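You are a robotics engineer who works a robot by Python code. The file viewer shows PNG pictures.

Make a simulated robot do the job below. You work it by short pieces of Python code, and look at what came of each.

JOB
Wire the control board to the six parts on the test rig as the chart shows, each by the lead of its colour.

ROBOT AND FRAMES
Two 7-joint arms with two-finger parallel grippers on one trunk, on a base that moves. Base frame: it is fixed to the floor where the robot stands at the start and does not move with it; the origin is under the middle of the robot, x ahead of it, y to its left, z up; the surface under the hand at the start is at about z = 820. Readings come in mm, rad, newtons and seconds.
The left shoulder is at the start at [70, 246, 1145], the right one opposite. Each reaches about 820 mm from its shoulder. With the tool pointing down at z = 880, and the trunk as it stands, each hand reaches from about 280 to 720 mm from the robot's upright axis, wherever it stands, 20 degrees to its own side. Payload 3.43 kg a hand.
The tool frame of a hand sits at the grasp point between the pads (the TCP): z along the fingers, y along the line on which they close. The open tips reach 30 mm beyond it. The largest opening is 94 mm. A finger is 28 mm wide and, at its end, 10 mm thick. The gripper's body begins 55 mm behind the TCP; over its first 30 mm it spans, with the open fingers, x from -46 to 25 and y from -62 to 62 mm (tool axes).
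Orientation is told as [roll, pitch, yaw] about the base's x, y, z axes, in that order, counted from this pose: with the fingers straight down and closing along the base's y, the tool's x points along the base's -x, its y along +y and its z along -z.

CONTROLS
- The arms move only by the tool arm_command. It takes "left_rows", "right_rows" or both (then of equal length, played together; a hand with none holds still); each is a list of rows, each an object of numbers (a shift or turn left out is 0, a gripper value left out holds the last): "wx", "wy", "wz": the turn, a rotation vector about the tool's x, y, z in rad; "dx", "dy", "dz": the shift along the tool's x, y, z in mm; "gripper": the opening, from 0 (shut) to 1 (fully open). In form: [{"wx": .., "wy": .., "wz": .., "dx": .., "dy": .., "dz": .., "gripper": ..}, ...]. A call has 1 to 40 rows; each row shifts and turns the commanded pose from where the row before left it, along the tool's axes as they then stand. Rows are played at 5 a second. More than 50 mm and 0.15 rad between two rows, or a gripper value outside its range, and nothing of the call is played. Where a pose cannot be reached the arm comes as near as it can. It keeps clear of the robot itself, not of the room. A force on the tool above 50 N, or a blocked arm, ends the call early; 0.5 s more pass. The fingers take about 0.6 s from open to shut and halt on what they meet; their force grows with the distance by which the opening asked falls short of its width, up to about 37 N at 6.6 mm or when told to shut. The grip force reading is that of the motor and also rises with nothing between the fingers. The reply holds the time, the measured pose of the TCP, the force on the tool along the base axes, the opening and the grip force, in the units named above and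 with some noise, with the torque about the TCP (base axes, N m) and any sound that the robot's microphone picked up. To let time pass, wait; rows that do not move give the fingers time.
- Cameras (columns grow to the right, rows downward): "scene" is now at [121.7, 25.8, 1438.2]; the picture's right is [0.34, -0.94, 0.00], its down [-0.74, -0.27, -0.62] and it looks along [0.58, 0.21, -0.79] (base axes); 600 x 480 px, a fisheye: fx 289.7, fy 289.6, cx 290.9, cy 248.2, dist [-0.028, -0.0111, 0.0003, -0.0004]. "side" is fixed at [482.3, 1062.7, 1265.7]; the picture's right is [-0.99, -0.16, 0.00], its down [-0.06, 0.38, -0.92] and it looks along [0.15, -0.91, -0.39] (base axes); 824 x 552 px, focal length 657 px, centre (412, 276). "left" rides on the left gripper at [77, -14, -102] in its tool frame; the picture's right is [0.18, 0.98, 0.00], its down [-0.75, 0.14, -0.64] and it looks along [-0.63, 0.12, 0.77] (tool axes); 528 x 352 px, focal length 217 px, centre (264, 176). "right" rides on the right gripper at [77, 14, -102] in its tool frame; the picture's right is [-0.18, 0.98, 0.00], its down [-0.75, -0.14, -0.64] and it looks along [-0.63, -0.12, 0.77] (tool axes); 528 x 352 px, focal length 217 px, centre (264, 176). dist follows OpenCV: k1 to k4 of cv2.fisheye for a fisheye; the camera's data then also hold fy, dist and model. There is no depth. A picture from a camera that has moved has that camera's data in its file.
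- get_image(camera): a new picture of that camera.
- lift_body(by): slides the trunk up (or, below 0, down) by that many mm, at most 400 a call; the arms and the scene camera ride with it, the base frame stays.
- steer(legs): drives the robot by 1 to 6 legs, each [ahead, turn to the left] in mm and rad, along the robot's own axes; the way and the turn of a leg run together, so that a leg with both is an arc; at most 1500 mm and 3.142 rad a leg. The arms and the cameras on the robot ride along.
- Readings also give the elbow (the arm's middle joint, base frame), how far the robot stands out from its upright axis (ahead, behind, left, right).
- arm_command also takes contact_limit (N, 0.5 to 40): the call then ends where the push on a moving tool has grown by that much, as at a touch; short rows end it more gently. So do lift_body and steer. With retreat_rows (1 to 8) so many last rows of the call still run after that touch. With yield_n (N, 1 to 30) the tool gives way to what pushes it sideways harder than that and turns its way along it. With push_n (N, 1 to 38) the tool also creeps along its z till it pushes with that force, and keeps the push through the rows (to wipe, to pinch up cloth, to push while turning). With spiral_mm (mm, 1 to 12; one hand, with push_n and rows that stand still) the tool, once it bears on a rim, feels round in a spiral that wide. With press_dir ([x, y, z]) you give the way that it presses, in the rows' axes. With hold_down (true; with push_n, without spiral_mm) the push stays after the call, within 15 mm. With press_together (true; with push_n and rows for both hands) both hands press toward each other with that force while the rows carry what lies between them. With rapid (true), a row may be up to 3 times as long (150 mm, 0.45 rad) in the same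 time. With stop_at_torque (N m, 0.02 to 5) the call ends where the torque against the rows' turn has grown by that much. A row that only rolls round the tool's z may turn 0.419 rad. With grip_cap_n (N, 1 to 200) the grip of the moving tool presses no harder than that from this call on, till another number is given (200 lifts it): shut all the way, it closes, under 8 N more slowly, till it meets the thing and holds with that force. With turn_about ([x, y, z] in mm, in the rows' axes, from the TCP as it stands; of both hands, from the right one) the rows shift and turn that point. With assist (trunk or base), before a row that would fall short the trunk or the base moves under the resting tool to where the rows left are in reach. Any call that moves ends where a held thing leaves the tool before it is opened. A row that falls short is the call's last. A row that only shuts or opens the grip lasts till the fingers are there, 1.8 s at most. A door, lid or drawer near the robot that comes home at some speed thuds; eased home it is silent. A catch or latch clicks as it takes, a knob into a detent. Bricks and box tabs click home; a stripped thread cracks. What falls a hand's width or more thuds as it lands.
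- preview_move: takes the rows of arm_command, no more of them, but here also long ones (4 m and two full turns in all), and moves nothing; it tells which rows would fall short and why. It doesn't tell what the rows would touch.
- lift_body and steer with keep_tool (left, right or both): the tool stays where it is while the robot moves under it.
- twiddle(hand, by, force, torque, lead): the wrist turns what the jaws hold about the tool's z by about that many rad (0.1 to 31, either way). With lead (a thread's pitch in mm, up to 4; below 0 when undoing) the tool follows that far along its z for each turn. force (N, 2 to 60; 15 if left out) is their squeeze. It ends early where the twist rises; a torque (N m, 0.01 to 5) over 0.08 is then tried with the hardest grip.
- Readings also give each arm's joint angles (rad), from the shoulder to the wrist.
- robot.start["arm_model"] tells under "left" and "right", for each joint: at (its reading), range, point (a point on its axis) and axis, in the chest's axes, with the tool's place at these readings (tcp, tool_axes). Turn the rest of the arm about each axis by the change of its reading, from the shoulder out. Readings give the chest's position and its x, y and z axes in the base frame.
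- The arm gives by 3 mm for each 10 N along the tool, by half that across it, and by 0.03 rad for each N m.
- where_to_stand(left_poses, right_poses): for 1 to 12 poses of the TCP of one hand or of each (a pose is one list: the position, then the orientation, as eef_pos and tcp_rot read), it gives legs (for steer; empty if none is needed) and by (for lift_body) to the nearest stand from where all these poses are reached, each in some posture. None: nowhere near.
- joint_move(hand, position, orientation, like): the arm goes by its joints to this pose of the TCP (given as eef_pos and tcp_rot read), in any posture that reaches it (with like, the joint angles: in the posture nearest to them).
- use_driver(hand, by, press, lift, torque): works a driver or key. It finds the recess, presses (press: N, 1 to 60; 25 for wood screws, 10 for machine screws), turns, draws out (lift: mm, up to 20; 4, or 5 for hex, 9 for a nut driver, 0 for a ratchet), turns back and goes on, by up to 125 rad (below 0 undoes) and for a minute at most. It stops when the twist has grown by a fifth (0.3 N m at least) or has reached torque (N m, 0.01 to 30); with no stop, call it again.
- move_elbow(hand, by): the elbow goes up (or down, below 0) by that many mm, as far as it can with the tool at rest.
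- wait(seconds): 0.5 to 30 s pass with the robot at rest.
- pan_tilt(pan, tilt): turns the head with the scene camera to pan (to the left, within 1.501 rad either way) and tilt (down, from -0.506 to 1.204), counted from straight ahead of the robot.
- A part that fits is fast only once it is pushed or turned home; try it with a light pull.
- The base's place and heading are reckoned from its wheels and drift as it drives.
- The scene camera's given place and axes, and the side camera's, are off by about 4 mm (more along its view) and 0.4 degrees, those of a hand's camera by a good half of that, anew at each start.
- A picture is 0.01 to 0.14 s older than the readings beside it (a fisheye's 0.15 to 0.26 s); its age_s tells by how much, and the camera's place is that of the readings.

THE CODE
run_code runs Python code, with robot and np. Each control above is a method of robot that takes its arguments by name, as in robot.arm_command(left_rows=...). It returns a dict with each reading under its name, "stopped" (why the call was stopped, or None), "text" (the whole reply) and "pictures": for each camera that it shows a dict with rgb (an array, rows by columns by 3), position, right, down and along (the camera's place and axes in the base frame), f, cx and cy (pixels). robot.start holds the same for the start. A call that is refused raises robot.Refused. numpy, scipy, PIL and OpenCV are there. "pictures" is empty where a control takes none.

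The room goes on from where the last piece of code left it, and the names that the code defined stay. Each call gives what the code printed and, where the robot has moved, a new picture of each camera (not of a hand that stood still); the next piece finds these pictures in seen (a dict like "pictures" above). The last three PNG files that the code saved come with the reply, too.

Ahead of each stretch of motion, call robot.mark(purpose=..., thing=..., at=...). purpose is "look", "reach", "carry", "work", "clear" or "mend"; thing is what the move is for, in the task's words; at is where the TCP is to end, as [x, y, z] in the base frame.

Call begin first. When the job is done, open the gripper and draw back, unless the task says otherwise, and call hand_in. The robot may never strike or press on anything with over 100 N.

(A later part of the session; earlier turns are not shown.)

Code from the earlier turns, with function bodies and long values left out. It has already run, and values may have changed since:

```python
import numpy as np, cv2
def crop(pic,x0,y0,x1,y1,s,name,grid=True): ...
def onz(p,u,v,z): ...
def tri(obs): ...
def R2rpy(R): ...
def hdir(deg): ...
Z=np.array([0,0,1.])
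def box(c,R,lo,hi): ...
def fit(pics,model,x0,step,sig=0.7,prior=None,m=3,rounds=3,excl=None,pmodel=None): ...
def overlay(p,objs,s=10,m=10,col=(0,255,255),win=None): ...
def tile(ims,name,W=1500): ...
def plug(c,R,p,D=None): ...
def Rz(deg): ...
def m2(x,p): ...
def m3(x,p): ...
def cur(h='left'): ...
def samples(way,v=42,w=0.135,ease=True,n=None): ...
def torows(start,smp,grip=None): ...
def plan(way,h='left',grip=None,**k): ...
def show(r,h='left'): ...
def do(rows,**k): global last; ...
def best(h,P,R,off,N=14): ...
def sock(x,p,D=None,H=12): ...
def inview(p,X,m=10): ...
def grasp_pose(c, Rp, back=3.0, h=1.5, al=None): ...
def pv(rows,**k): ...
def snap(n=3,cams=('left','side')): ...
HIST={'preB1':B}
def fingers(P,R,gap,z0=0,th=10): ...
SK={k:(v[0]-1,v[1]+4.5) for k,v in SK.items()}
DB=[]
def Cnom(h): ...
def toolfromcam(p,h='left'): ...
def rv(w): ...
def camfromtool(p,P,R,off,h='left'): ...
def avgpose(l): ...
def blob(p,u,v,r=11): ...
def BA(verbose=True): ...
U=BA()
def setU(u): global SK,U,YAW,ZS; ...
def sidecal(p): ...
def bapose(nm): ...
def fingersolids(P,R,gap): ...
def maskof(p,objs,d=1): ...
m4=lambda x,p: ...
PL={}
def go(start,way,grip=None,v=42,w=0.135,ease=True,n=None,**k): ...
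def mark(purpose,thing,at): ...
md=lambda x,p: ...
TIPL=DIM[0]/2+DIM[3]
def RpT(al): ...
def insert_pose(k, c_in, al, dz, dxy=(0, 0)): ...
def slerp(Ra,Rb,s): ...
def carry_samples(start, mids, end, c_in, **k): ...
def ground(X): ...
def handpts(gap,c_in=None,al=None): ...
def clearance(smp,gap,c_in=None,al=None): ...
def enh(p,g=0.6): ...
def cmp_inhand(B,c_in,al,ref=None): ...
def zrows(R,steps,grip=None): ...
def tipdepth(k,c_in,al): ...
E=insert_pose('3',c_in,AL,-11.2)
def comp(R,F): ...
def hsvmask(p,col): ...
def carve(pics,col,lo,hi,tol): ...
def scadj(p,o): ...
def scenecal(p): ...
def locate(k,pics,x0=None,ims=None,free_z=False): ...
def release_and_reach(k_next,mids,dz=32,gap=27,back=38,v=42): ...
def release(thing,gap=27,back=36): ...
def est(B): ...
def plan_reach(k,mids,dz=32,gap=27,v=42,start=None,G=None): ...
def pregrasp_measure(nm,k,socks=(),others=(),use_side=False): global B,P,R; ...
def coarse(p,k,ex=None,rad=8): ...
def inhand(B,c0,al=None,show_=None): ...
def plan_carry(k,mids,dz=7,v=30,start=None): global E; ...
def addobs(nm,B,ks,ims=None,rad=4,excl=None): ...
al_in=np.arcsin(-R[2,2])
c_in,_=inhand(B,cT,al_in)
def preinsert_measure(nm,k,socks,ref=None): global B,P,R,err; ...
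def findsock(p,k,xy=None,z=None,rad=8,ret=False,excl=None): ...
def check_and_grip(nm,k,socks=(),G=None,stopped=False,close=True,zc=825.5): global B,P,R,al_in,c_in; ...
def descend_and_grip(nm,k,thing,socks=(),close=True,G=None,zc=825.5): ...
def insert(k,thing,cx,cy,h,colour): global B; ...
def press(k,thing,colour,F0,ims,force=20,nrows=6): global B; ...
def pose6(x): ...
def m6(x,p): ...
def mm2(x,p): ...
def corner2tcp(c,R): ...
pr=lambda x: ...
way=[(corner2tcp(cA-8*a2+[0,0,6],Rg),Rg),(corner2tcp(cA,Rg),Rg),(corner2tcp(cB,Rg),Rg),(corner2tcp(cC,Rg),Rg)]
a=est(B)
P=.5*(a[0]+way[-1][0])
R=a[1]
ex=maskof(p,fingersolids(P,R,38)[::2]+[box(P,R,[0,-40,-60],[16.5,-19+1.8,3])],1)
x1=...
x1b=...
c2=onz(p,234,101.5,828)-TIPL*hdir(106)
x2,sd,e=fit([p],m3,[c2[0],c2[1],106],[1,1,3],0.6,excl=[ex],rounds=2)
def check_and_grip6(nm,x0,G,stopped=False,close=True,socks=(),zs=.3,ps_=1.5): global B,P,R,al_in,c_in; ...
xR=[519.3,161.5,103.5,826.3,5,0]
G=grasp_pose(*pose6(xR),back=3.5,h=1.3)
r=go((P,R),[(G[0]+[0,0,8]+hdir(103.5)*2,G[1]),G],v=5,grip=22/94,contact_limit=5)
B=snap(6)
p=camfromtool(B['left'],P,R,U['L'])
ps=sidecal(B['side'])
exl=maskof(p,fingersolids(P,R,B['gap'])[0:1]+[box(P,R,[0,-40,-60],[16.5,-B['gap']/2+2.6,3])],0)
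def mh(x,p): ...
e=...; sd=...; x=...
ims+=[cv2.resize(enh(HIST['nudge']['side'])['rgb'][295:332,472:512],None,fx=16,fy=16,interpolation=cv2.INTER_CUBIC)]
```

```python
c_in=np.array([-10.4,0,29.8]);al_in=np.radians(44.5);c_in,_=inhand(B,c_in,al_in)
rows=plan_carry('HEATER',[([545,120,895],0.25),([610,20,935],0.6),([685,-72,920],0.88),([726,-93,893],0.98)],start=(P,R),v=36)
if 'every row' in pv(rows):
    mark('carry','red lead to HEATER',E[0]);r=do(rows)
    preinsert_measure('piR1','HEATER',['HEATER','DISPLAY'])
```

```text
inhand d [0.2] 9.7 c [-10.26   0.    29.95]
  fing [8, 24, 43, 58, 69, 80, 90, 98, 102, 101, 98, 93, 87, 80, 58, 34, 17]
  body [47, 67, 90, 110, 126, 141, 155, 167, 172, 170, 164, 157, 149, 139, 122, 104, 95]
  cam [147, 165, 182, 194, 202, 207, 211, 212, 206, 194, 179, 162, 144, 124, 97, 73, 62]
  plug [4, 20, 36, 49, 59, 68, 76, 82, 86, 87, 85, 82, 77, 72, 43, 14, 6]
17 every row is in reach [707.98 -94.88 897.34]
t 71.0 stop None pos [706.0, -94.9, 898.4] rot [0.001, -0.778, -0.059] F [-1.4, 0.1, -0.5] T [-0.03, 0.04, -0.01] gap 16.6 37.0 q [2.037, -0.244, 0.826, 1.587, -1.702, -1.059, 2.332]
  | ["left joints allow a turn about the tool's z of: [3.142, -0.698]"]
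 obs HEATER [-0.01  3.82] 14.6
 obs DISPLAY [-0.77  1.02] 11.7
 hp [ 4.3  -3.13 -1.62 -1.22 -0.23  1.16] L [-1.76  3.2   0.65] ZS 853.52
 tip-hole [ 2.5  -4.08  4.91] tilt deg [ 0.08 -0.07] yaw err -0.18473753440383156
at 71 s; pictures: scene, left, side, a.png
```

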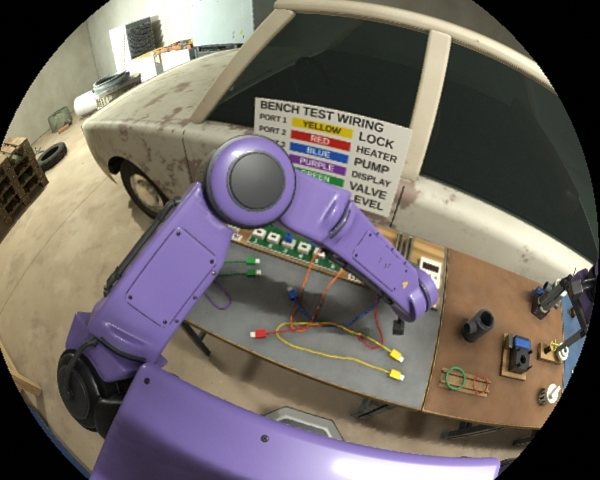

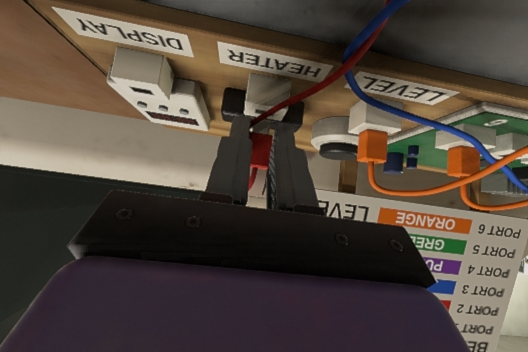

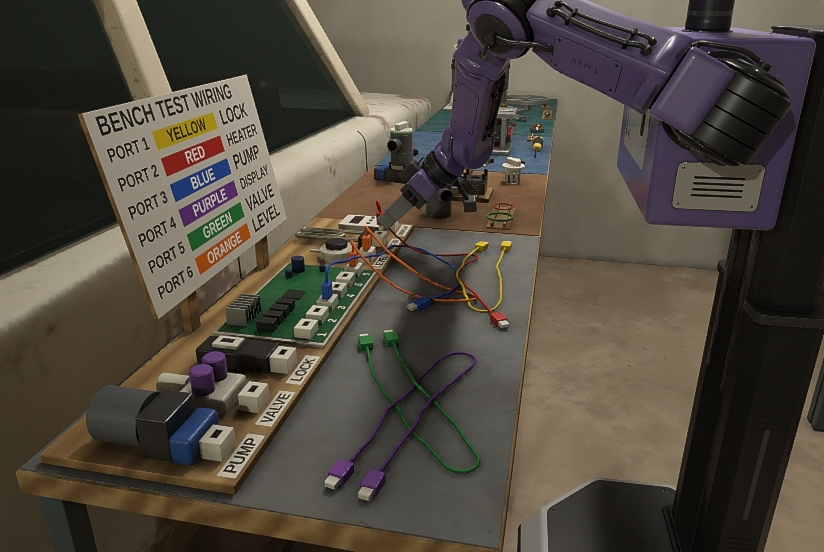

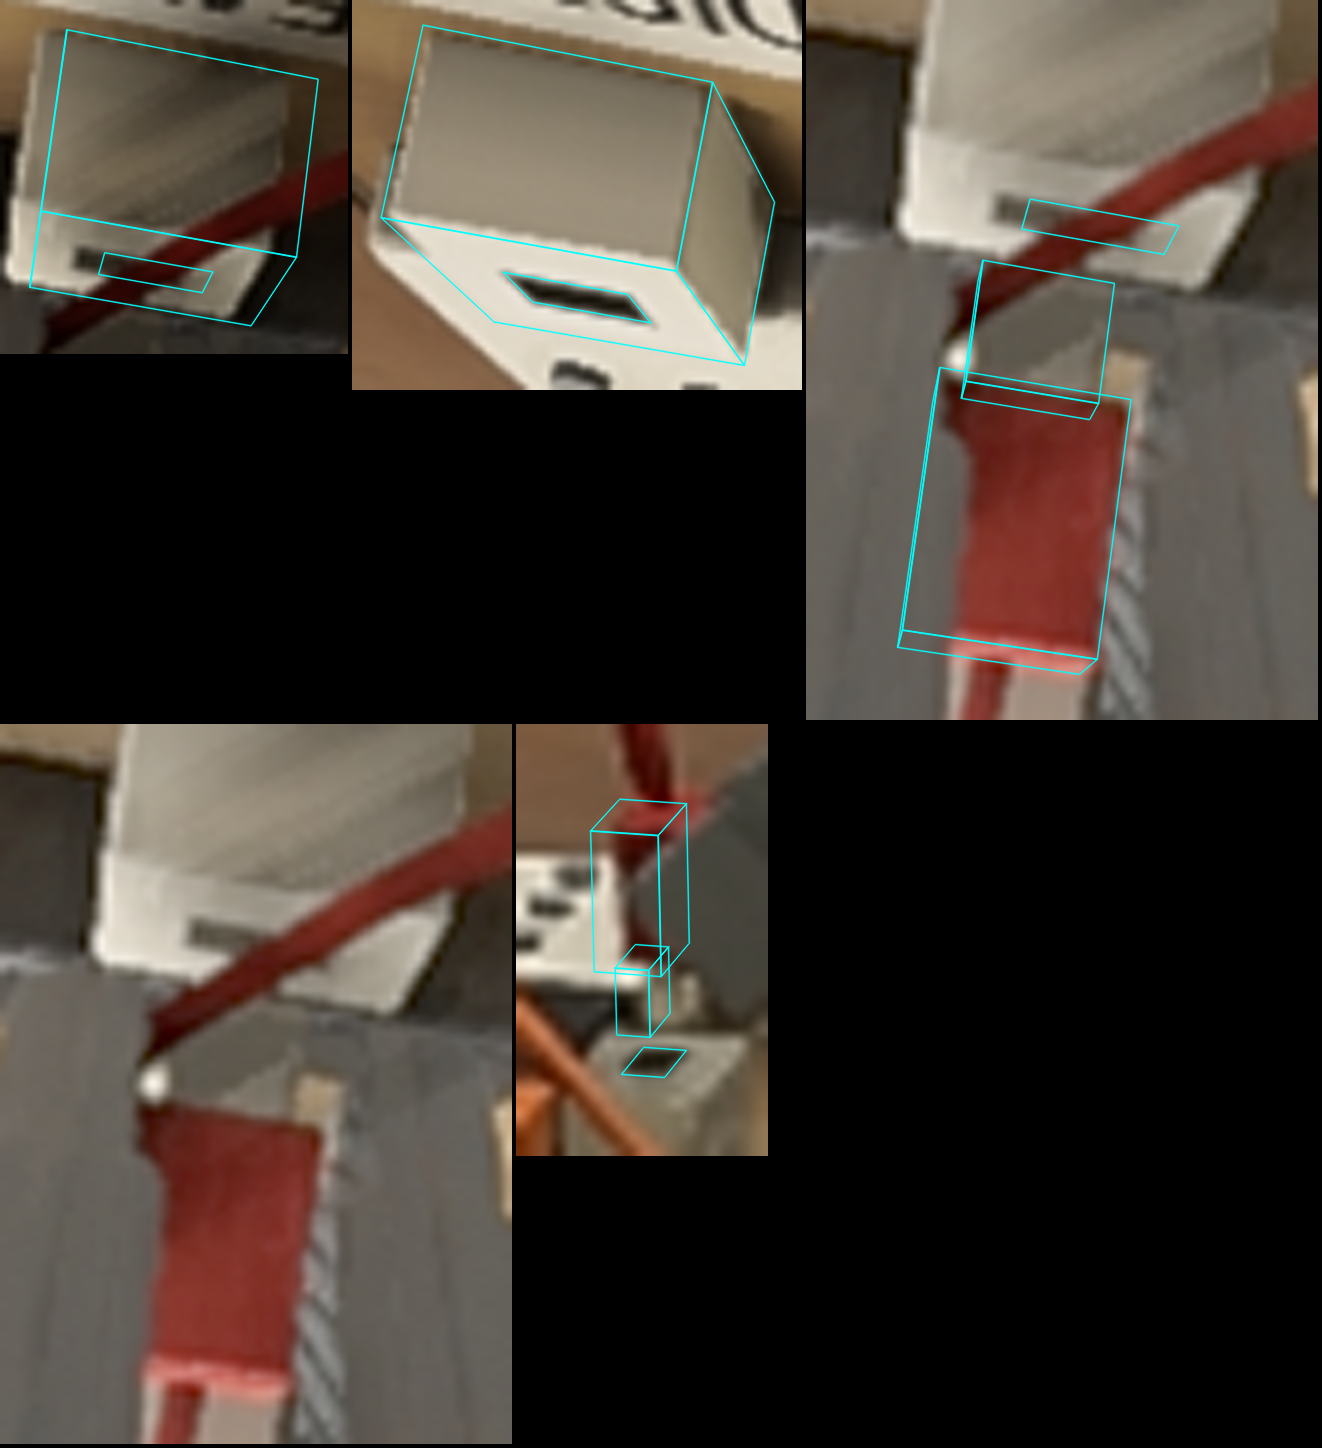

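```python
addobs('piR1',B,['DISPLAY']);setU(BA(False));P,R=bapose('piR1');print(P,U['hp'][-1],P+R@c_in+R@RpT(al_in)[:,0]*TIPL-[*SK['HEATER'],ZS])
B=snap(6,('left','side','scene'))
crop(enh(B['left']),195,20,400,205,6,'a.png');crop(enh(B['side'],.8),355,185,520,335,8,'b.png');crop(B['scene'],245,265,420,390,7,'c.png')
```

```text
obs DISPLAY [-0.81  1.23] 11.8
[705.77 -95.77 897.3 ] [-0.11 -0.42  0.28 -0.   -0.   -0.  ] [-2.14 -1.17  6.95]
at 71 s; pictures: a.png, b.png, c.png
```

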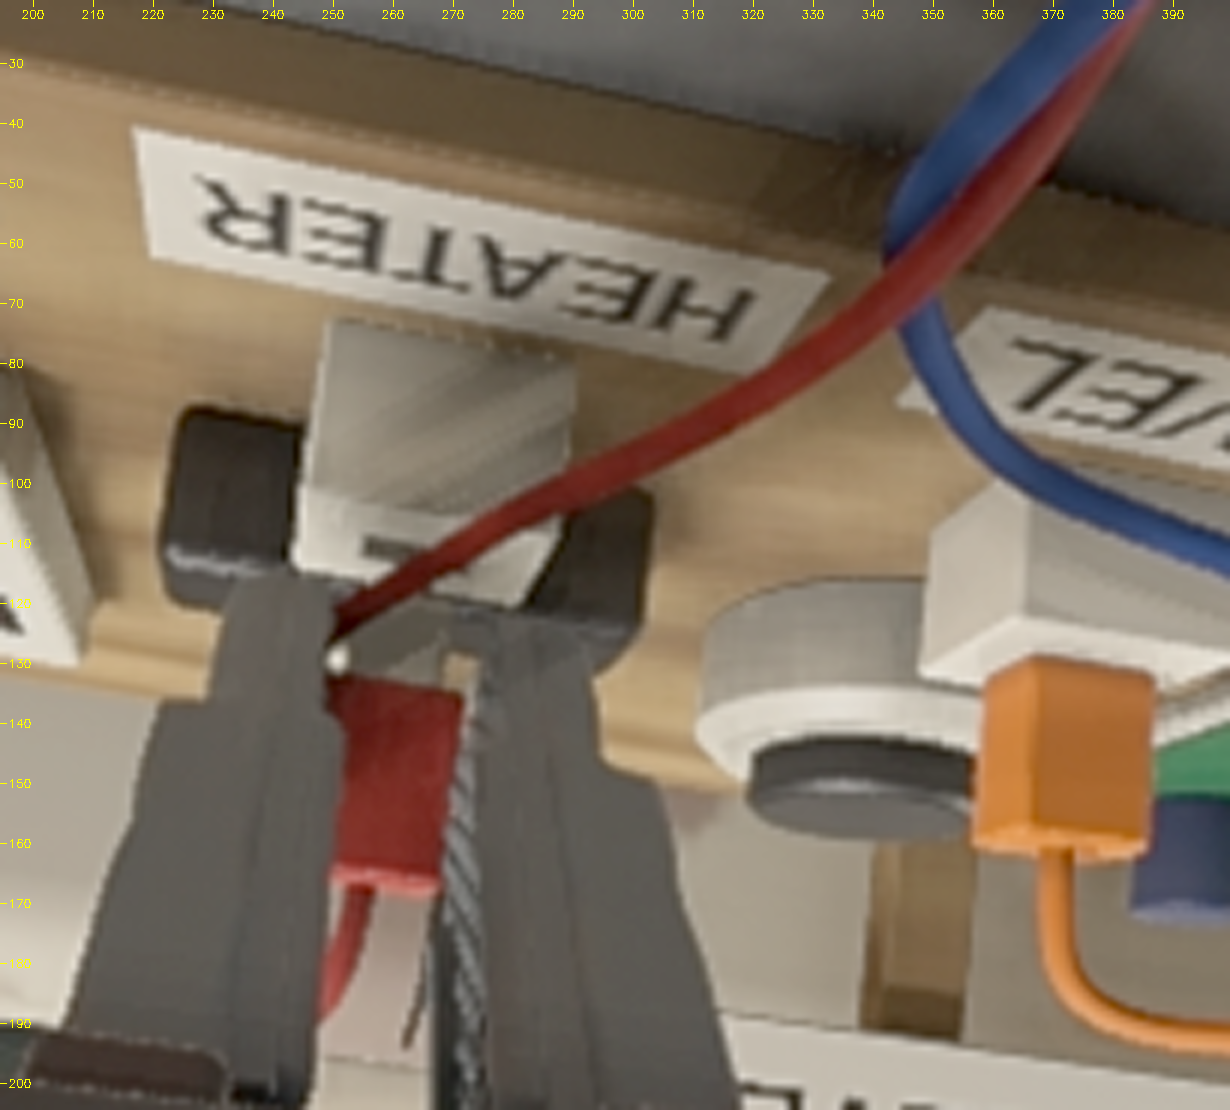

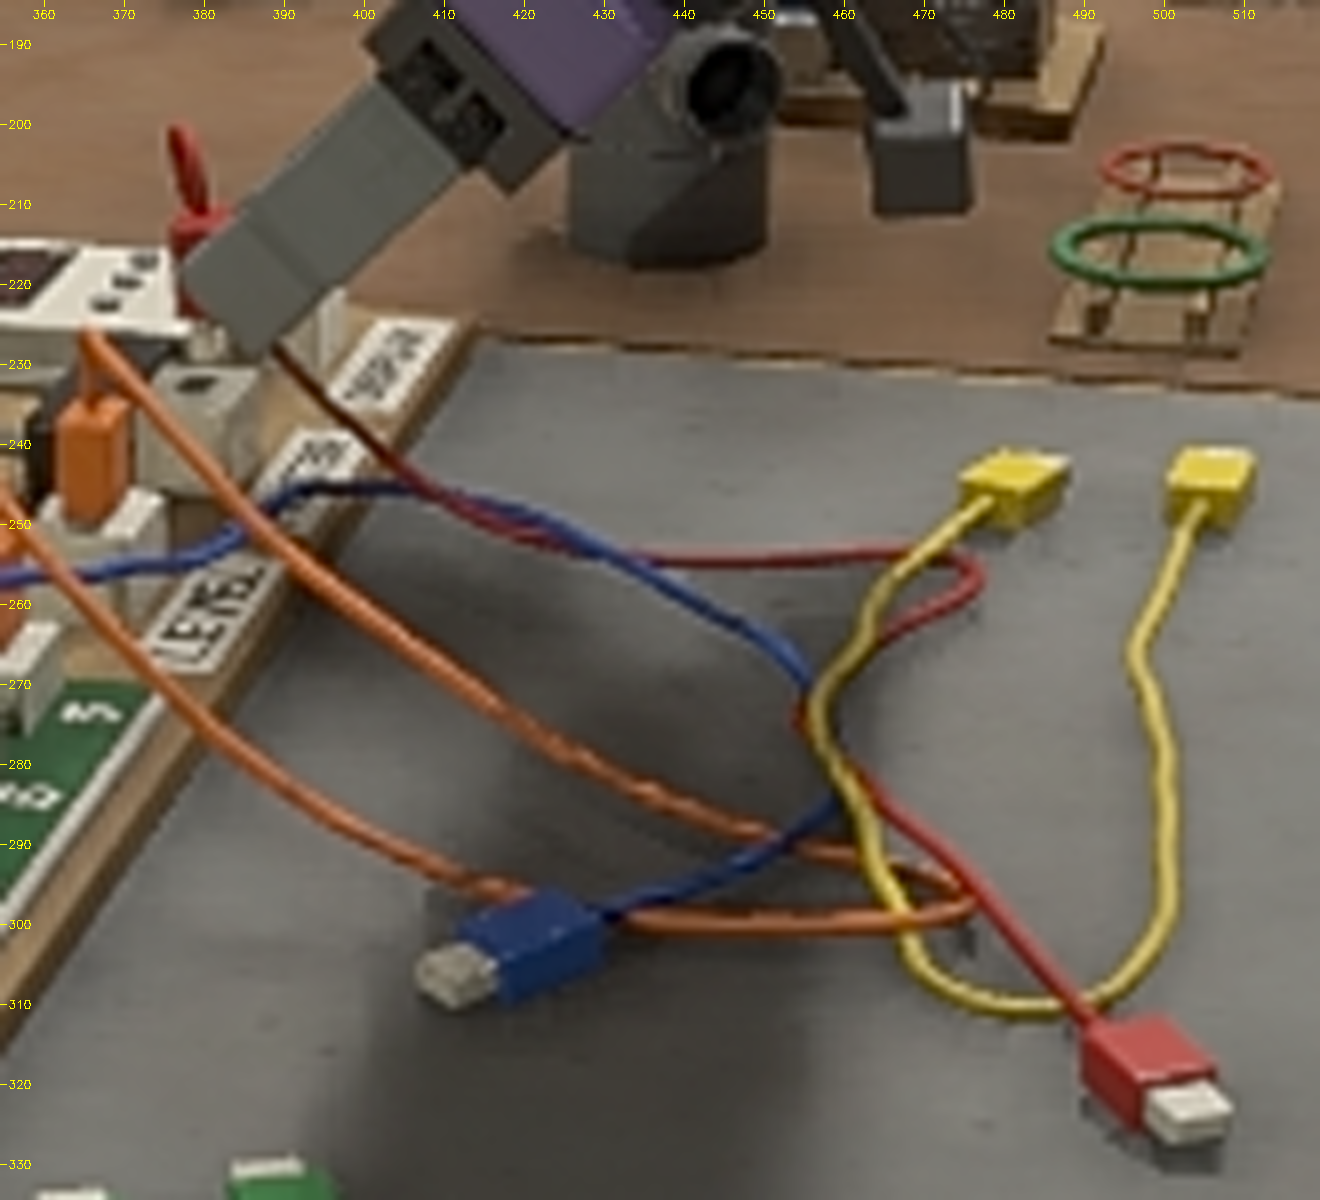

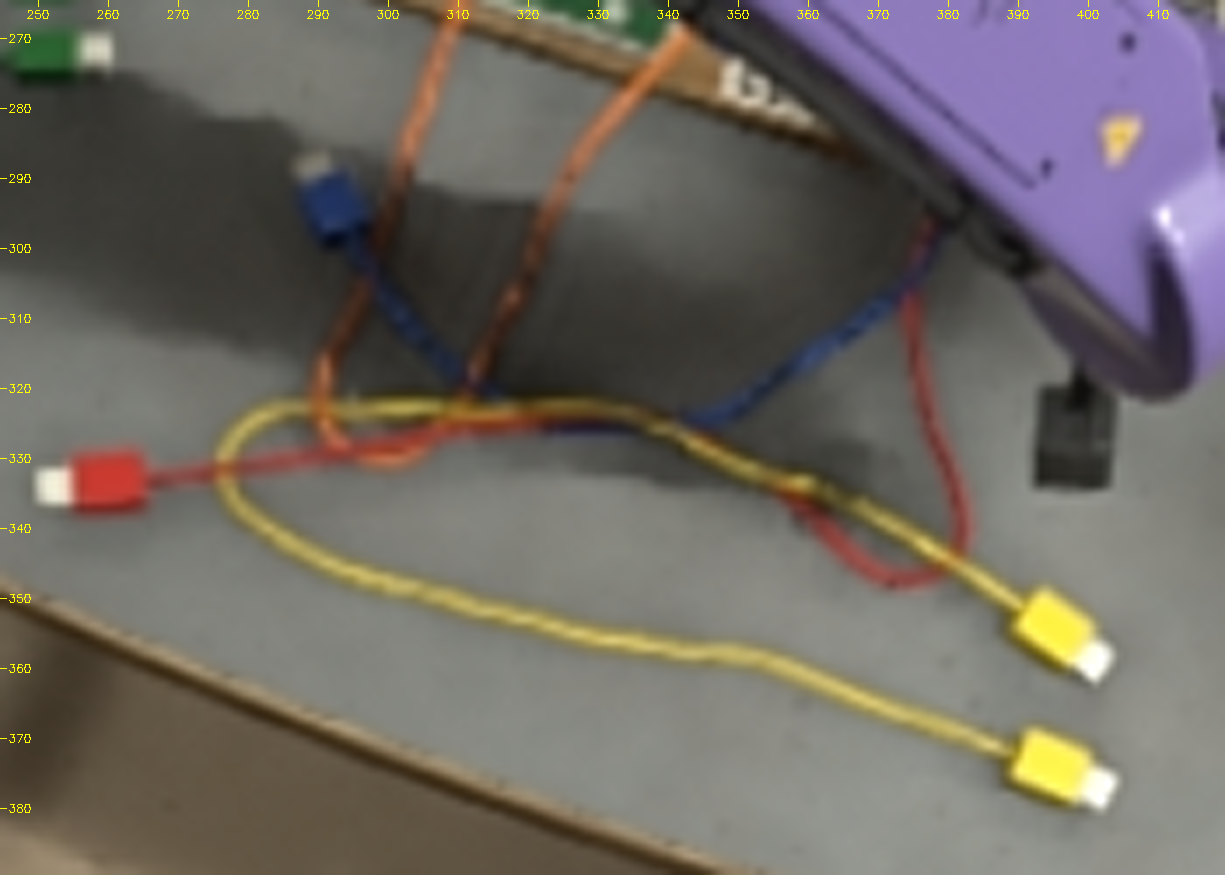

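```python
p=camfromtool(B['left'],P,R,U['L']);ps=sidecal(B['side'])
def dense(pl,n=40):
    pl=np.array(pl,float);t=np.linspace(0,len(pl)-1,n*(len(pl)-1)+1);return np.c_[np.interp(t,range(len(pl)),pl[:,0]),np.interp(t,range(len(pl)),pl[:,1])]+.5
def match(p1,pts1,p2,poly2):
    D=dense(poly2);o=[]
    for u,v in pts1:
        b=min(((np.abs(np.array(r)).sum(),X) for X,r in (tri([(p1,u+.5,v+.5),(p2,a,c)]) for a,c in D)),key=lambda t:t[0]);o.append(b[1]);print((u,v),b[1],'tool',R.T@(b[1]-P),'res',round(b[0],1))
    return o
match(p,[(251,123),(270,111),(290,101.5),(315,88),(340,72),(365,47)],ps,[(377,214),(383,221.5),(389,228),(397,237),(406,244.5),(416,250),(428,253.5)])
print('socket',SK['HEATER'],ZS,'finger corners',P+R@[14,-8.3,30],P+R@[14,-19,30],P+R@[-14,-19,30])
```

```text
(251, 123) [ 723.97 -104.29  867.34] tool [ 7.73 -7.43 34.44] res 0.0
(270, 111) [712.88 -93.11 861.53] tool [20.16  3.08 30.35] res 0.0
(290, 101.5) [703.91 -82.44 857.55] tool [29.77 13.21 26.46] res 0.0
(315, 88) [693.   -71.09 852.84] tool [41.3  23.92 21.71] res 0.1
(340, 72) [681.99 -62.04 848.51] tool [52.54 32.31 16.71] res 0.3
(365, 47) [668.95 -56.47 843.16] tool [65.8  37.12 11.16] res 0.5
socket (np.float64(736.2098938084883), np.float64(-96.26647729260208)) 853.3613458866014 finger corners [ 716.35 -104.71  866.11] [ 715.73 -115.4   866.11] [ 735.64 -116.55  885.76]
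at 71 s; pictures: none, as the robot has not moved
```

```python
c=P+R@c_in;R2_=Rz(-60)@R
smp=[(a-b@c_in,b) for a,b in samples([(c,R),(c+[0,0,8],R2_)])];clearance(smp,17,c_in,al_in);rows=torows((P,R),smp);t=pv(rows);print(t)
P0_,R0_=P.copy(),R.copy();Pc,Rc=smp[-1]
if 'every row' in t:
    mark('mend','red lead, free its cable from the fingertip',Pc);r=do(rows)
    B=snap(4);crop(enh(B['left']),130,0,400,215,5,'a.png');crop(enh(B['side'],.8),345,175,500,300,8,'b.png')
```

```text
fing [18, 18, 16, 15, 16, 17, 18, 19, 19, 20]
  body [95, 96, 96, 97, 89, 75, 64, 58, 53, 47]
  cam [62, 63, 64, 65, 66, 67, 68, 69, 69, 70]
  plug [6, 7, 8, 9, 10, 11, 12, 13, 13, 14]
every row is in reach
t 73.5 stop None pos [720.9, -70.6, 905.6] rot [0.001, -0.777, -1.104] F [-0.1, 0.7, 0.0] T [-0.03, -0.05, 0.02] gap 16.6 37.0 q [2.077, 0.054, 0.637, 1.627, -2.461, 0.072, 1.478]
  | ["left joints allow a turn about the tool's z of: [4.887, -2.094]"]
at 74 s; pictures: scene, left, side, a.png, b.png
```

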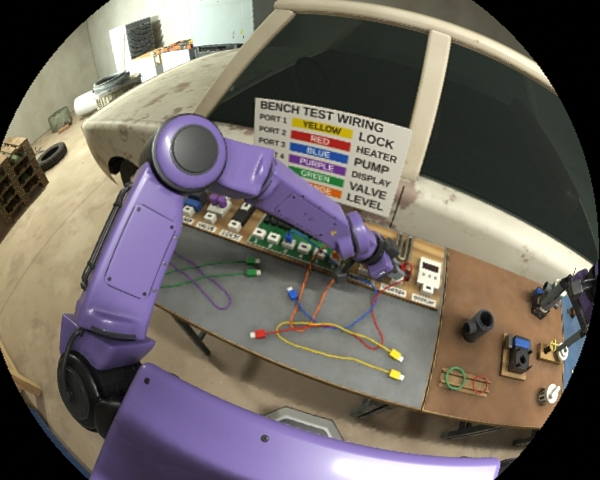

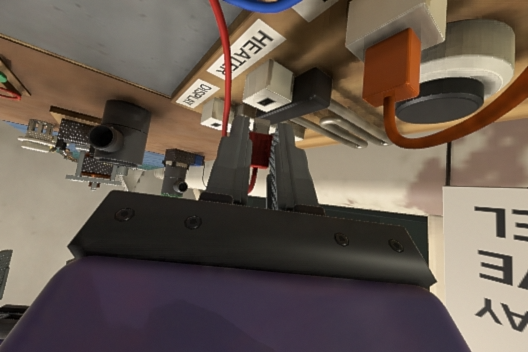

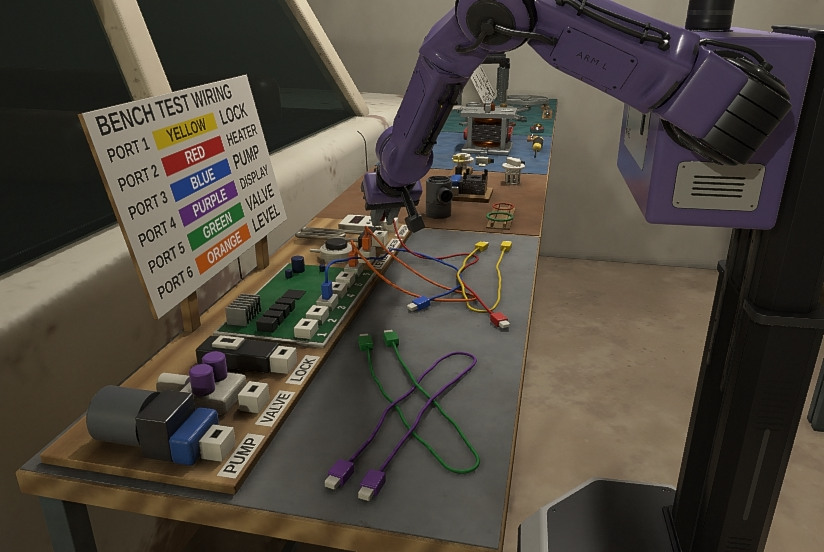

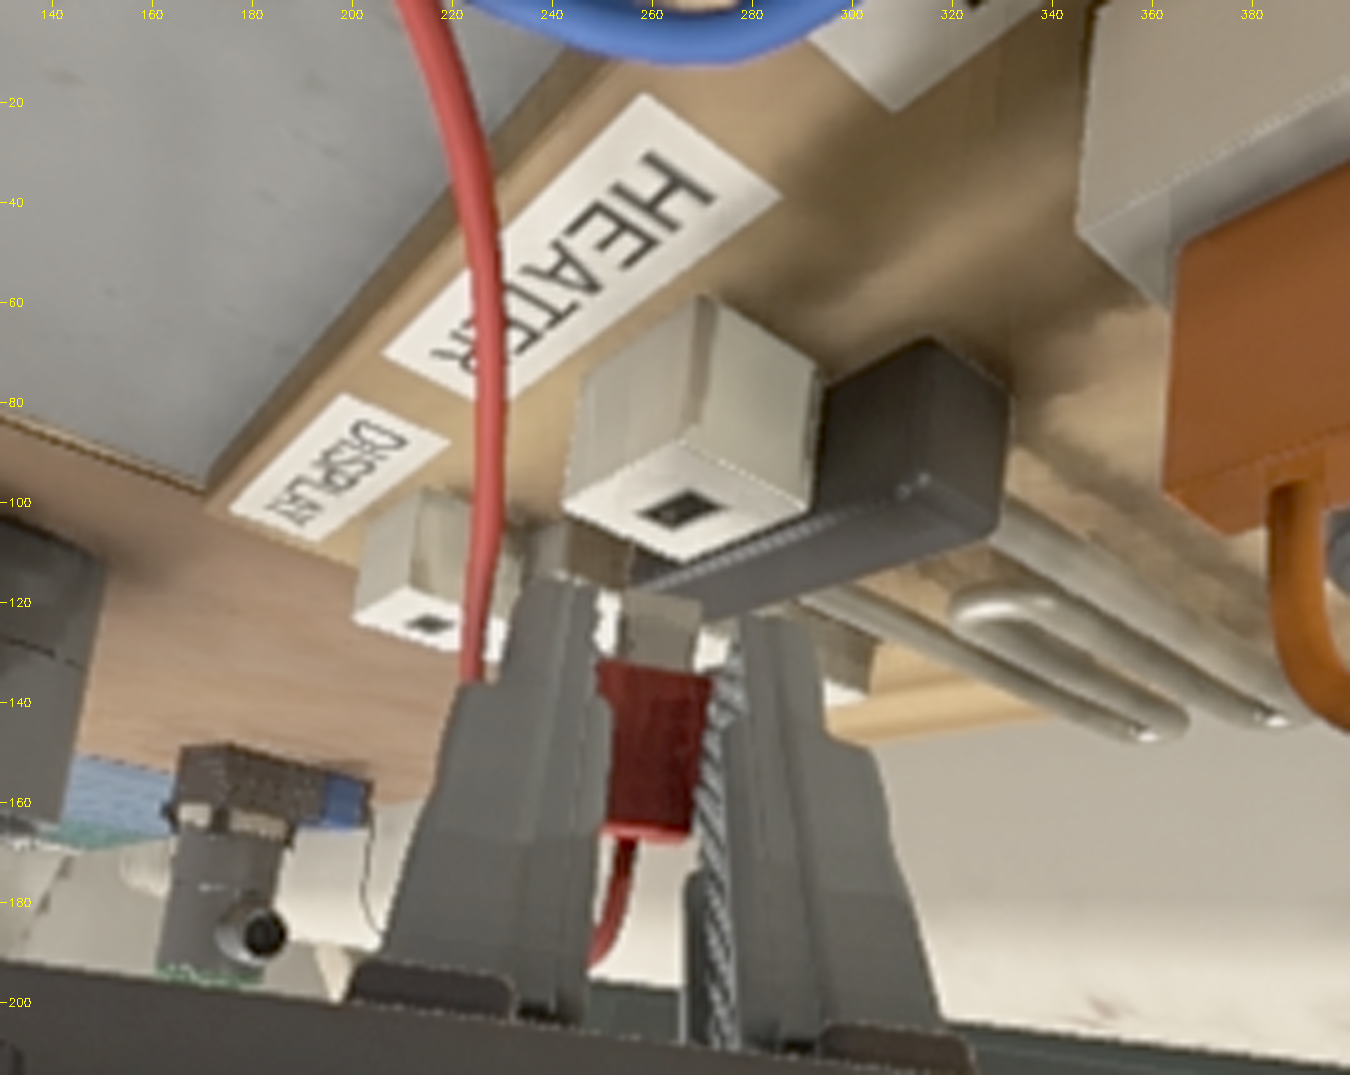

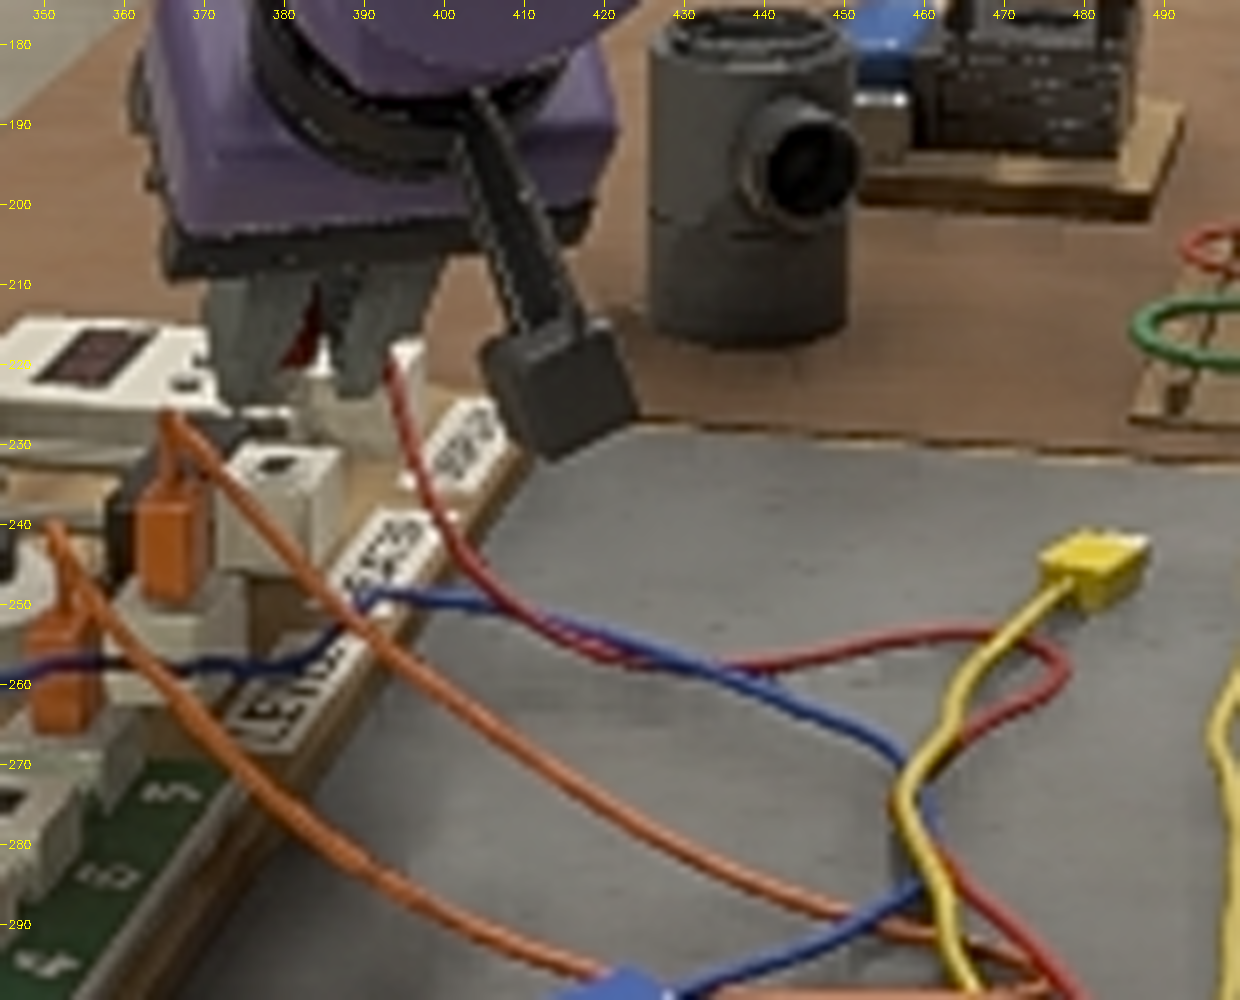

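```python
ims=[];addobs('yawR1',B,['HEATER'],ims);setU(BA(False));P,R=bapose('yawR1');print(U['hp'][-1],P+R@c_in+R@RpT(al_in)[:,0]*TIPL-[*SK['HEATER'],ZS])
p=camfromtool(B['left'],P,R,U['L']);ps=sidecal(B['side'])
match(p,[(224,130),(226,110),(227.5,85),(226,55)],ps,[(391,214),(393,220),(395,229),(399,238),(404,246),(412,253)])
E=insert_pose('HEATER',c_in,al_in,5)
smp=[(a-b@c_in,b) for a,b in samples([(P+R@c_in,R),(E[0]+E[1]@c_in,E[1])])];rows=torows((P,R),smp);t=pv(rows);print(t)
if 'every row' in t:
    mark('carry','red lead to HEATER',E[0]);r=do(rows)
    preinsert_measure('piR1b','HEATER',['DISPLAY']);crop(enh(B['left']),195,20,400,205,5,'b.png')
```

```text
obs HEATER [-0.08 -0.85] 12.8
[ 0.27  0.26 -0.18  0.   -0.    0.  ] [-1.23  0.34 14.61]
(224, 130) [ 711.43 -105.57  880.77] tool [ -1.75 -25.26  35.79] res 0.0
(226, 110) [705.84 -93.14 871.56] tool [ 14.42 -24.65  32.81] res 0.2
(227.5, 85) [698.98 -79.3  862.44] tool [ 31.83 -24.54  28.48] res 0.2
(226, 55) [690.89 -66.23 854.61] tool [ 48.23 -25.88  23.33] res 0.0
every row is in reach
t 76.0 stop None pos [708.1, -95.0, 895.7] rot [-0.002, -0.776, -0.051] F [-0.2, 0.4, 0.9] T [-0.01, 0.0, -0.01] gap 16.6 37.0 q [1.997, -0.215, 0.853, 1.578, -1.719, -1.098, 2.321]
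  | ["left joints allow a turn about the tool's z of: [4.014, -0.698]"]
 obs DISPLAY [ 0.79 -0.09] 11.5
 hp [-0.16 -0.15 -0.17  0.09  0.12 -0.19] L [-1.65  3.21  0.46] ZS 853.54
 tip-hole [-0.06 -0.72  5.18] tilt deg [-0.09 -0.16] yaw err 0.0025655463401421663
at 76 s; pictures: scene, left, side, a.png, b.png
```

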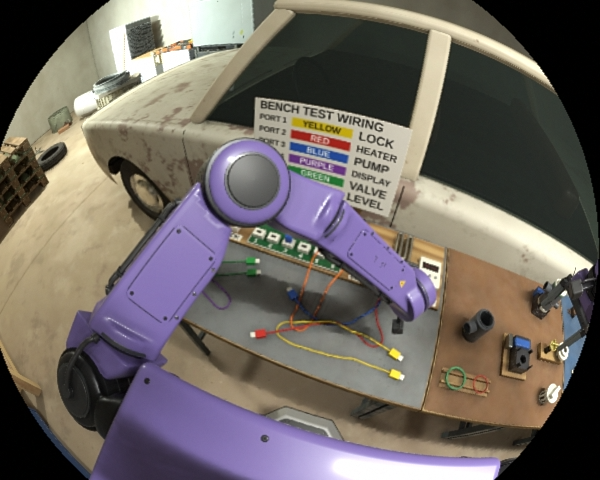

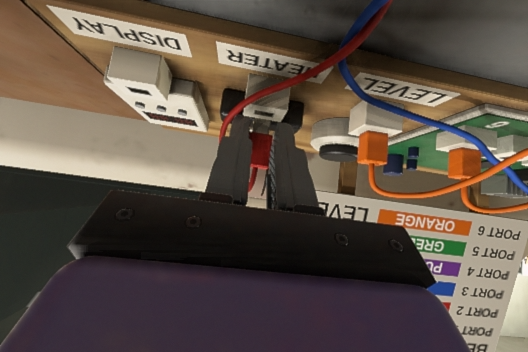

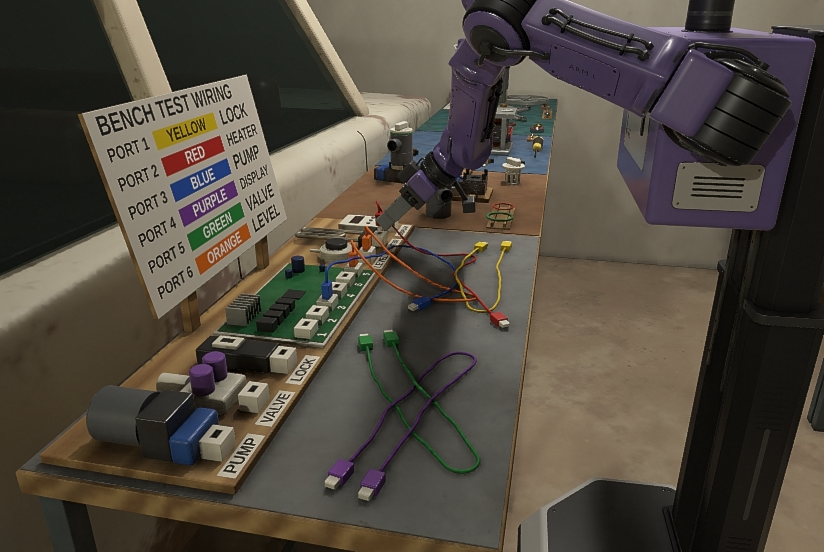

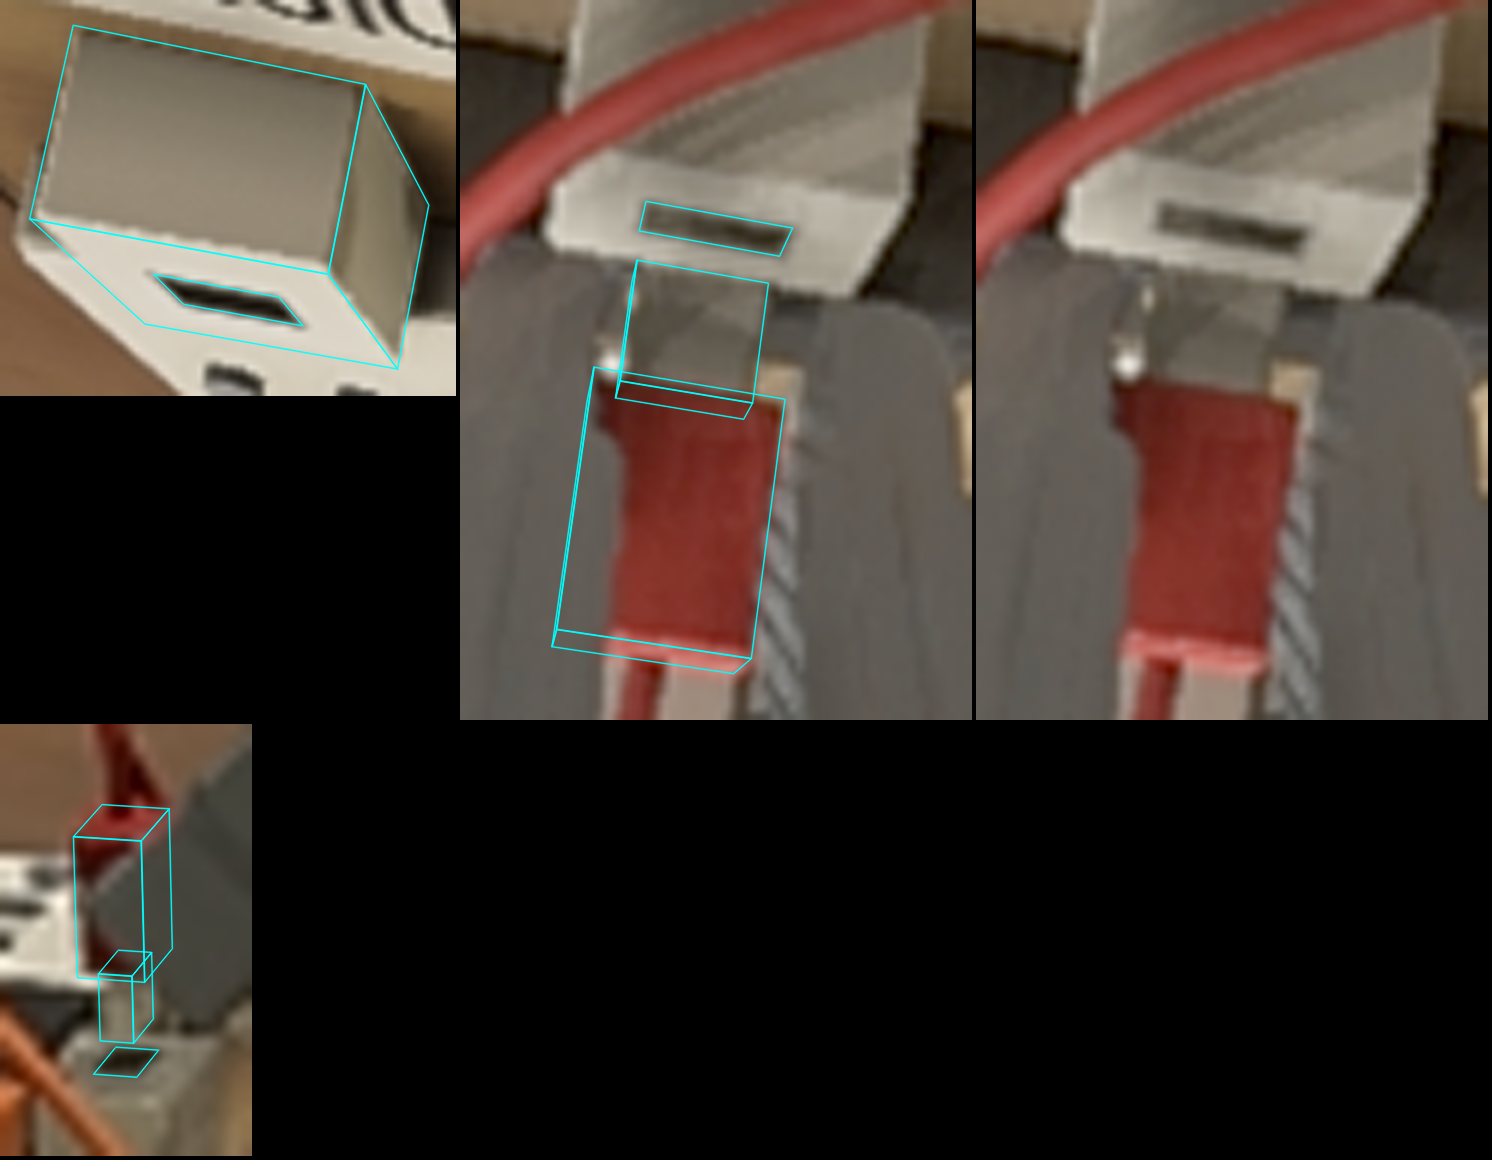

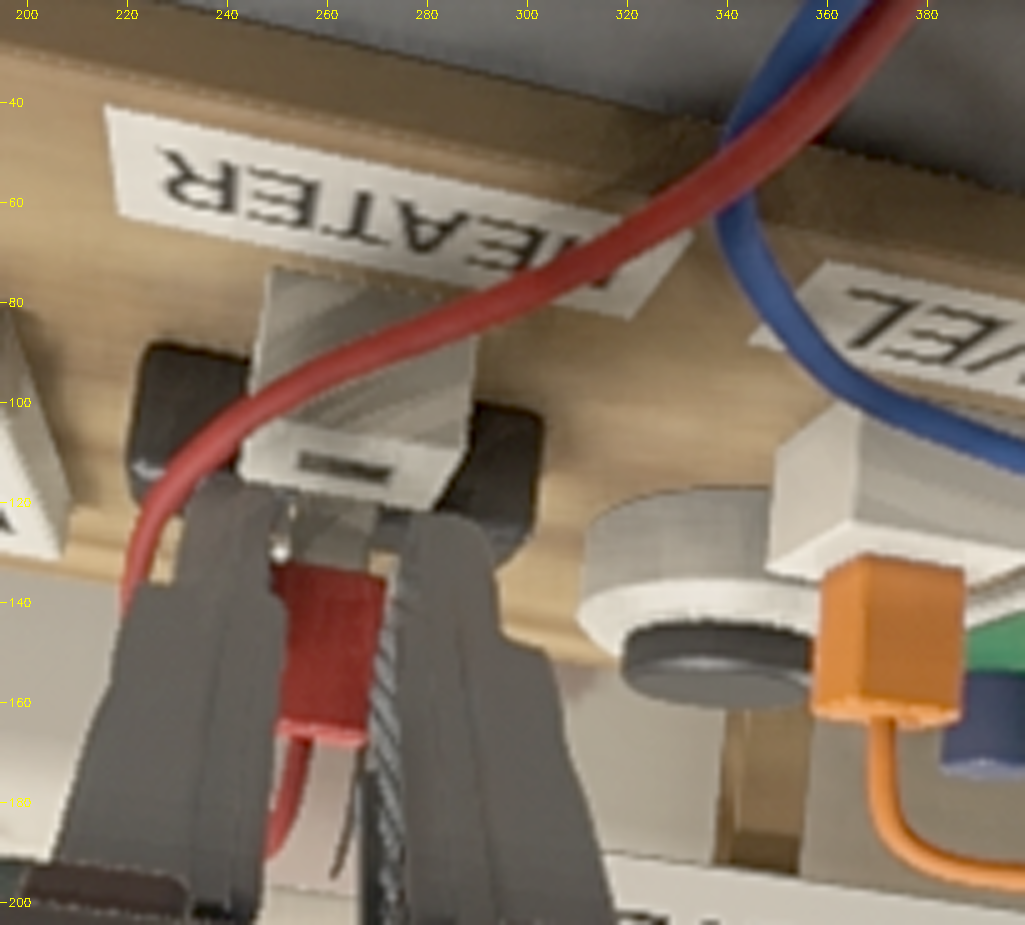

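```python
ok=insert('HEATER','red lead in HEATER',0.4,0.85,err[2],'red');print(ok)
```

```text
t 77.5 stop None pos [708.5, -93.0, 887.3] rot [-0.006, -0.78, -0.053] F [0.5, -1.0, 3.3] T [-0.05, -0.11, -0.02] gap 16.6 37.1 q [1.979, -0.225, 0.834, 1.569, -1.747, -1.087, 2.342]
  | ["left joints allow a turn about the tool's z of: [3.142, -0.698]"]
 depth 3.2 dF [ 0.7 -1.4  2.4]
t 78.9 stop None pos [707.6, -93.3, 881.9] rot [0.0, -0.791, -0.056] F [-1.1, 0.7, 16.7] T [0.14, -0.23, -0.01] gap 16.7 37.0 q [1.965, -0.241, 0.82, 1.553, -1.761, -1.089, 2.358]
  | ["left joints allow a turn about the tool's z of: [2.269, -0.698]", 'heard: snap']
 tip [ 0.3   1.32 -8.25]
t 80.0 stop None pos [708.1, -93.2, 882.2] rot [-0.006, -0.776, -0.048] F [0.1, 0.1, -2.1] T [0.0, -0.01, -0.03] gap 16.6 37.2 q [1.934, -0.194, 0.871, 1.564, -1.766, -1.134, 2.332]
  | ["left joints allow a turn about the tool's z of: [3.491, -0.698]"]
 tip [ 0.25  1.4  -8.37] dF [ 0.2  -0.1  -2.55]
True
at 80 s; pictures: scene, left, side, a.png
```

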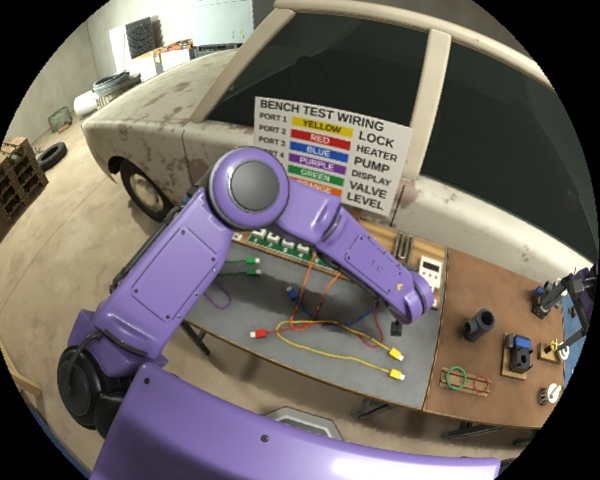

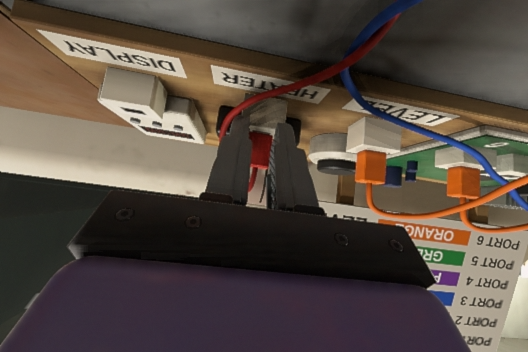

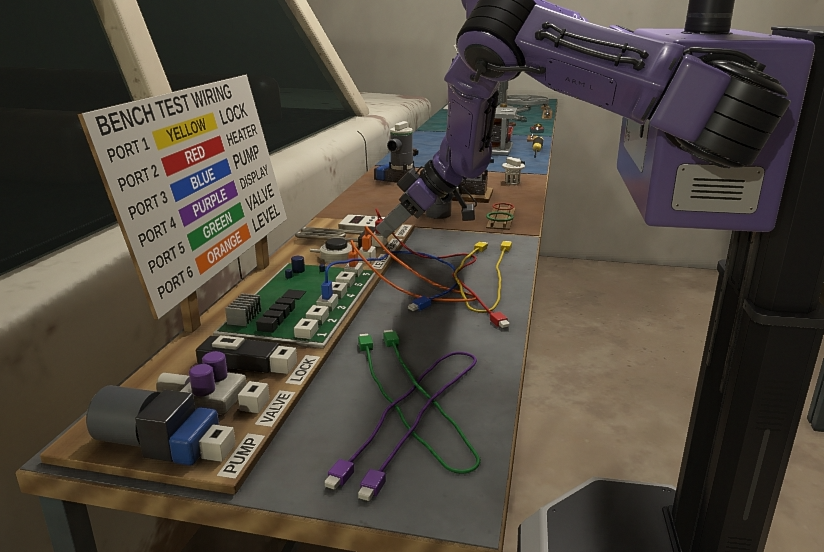

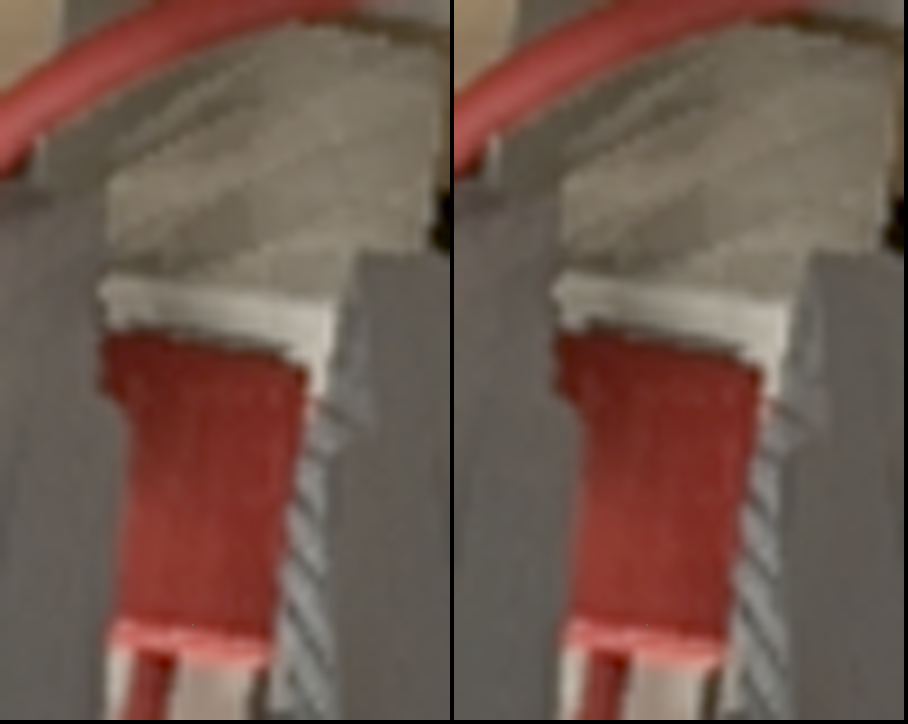

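```python
P,R=cur();mark('mend','red lead in HEATER, grip higher to press home',P+[0,0,3.5])
r=do([{'gripper':22/94}]+zrows(R,[[.3,0,1.5],[.4,0,1.5]]))
B=snap(4);tile(cmp_inhand(B,c_in,al_in),'a.png')
```

```text
t 81.3 stop None pos [709.3, -94.3, 885.0] rot [-0.007, -0.776, -0.049] F [0.3, 0.6, 0.7] T [-0.02, -0.01, 0.01] gap 21.4 0.1 q [1.939, -0.19, 0.874, 1.564, -1.758, -1.134, 2.321]
  | ["left joints allow a turn about the tool's z of: [3.665, -0.698]"]
at 81 s; pictures: scene, left, side, a.png
```

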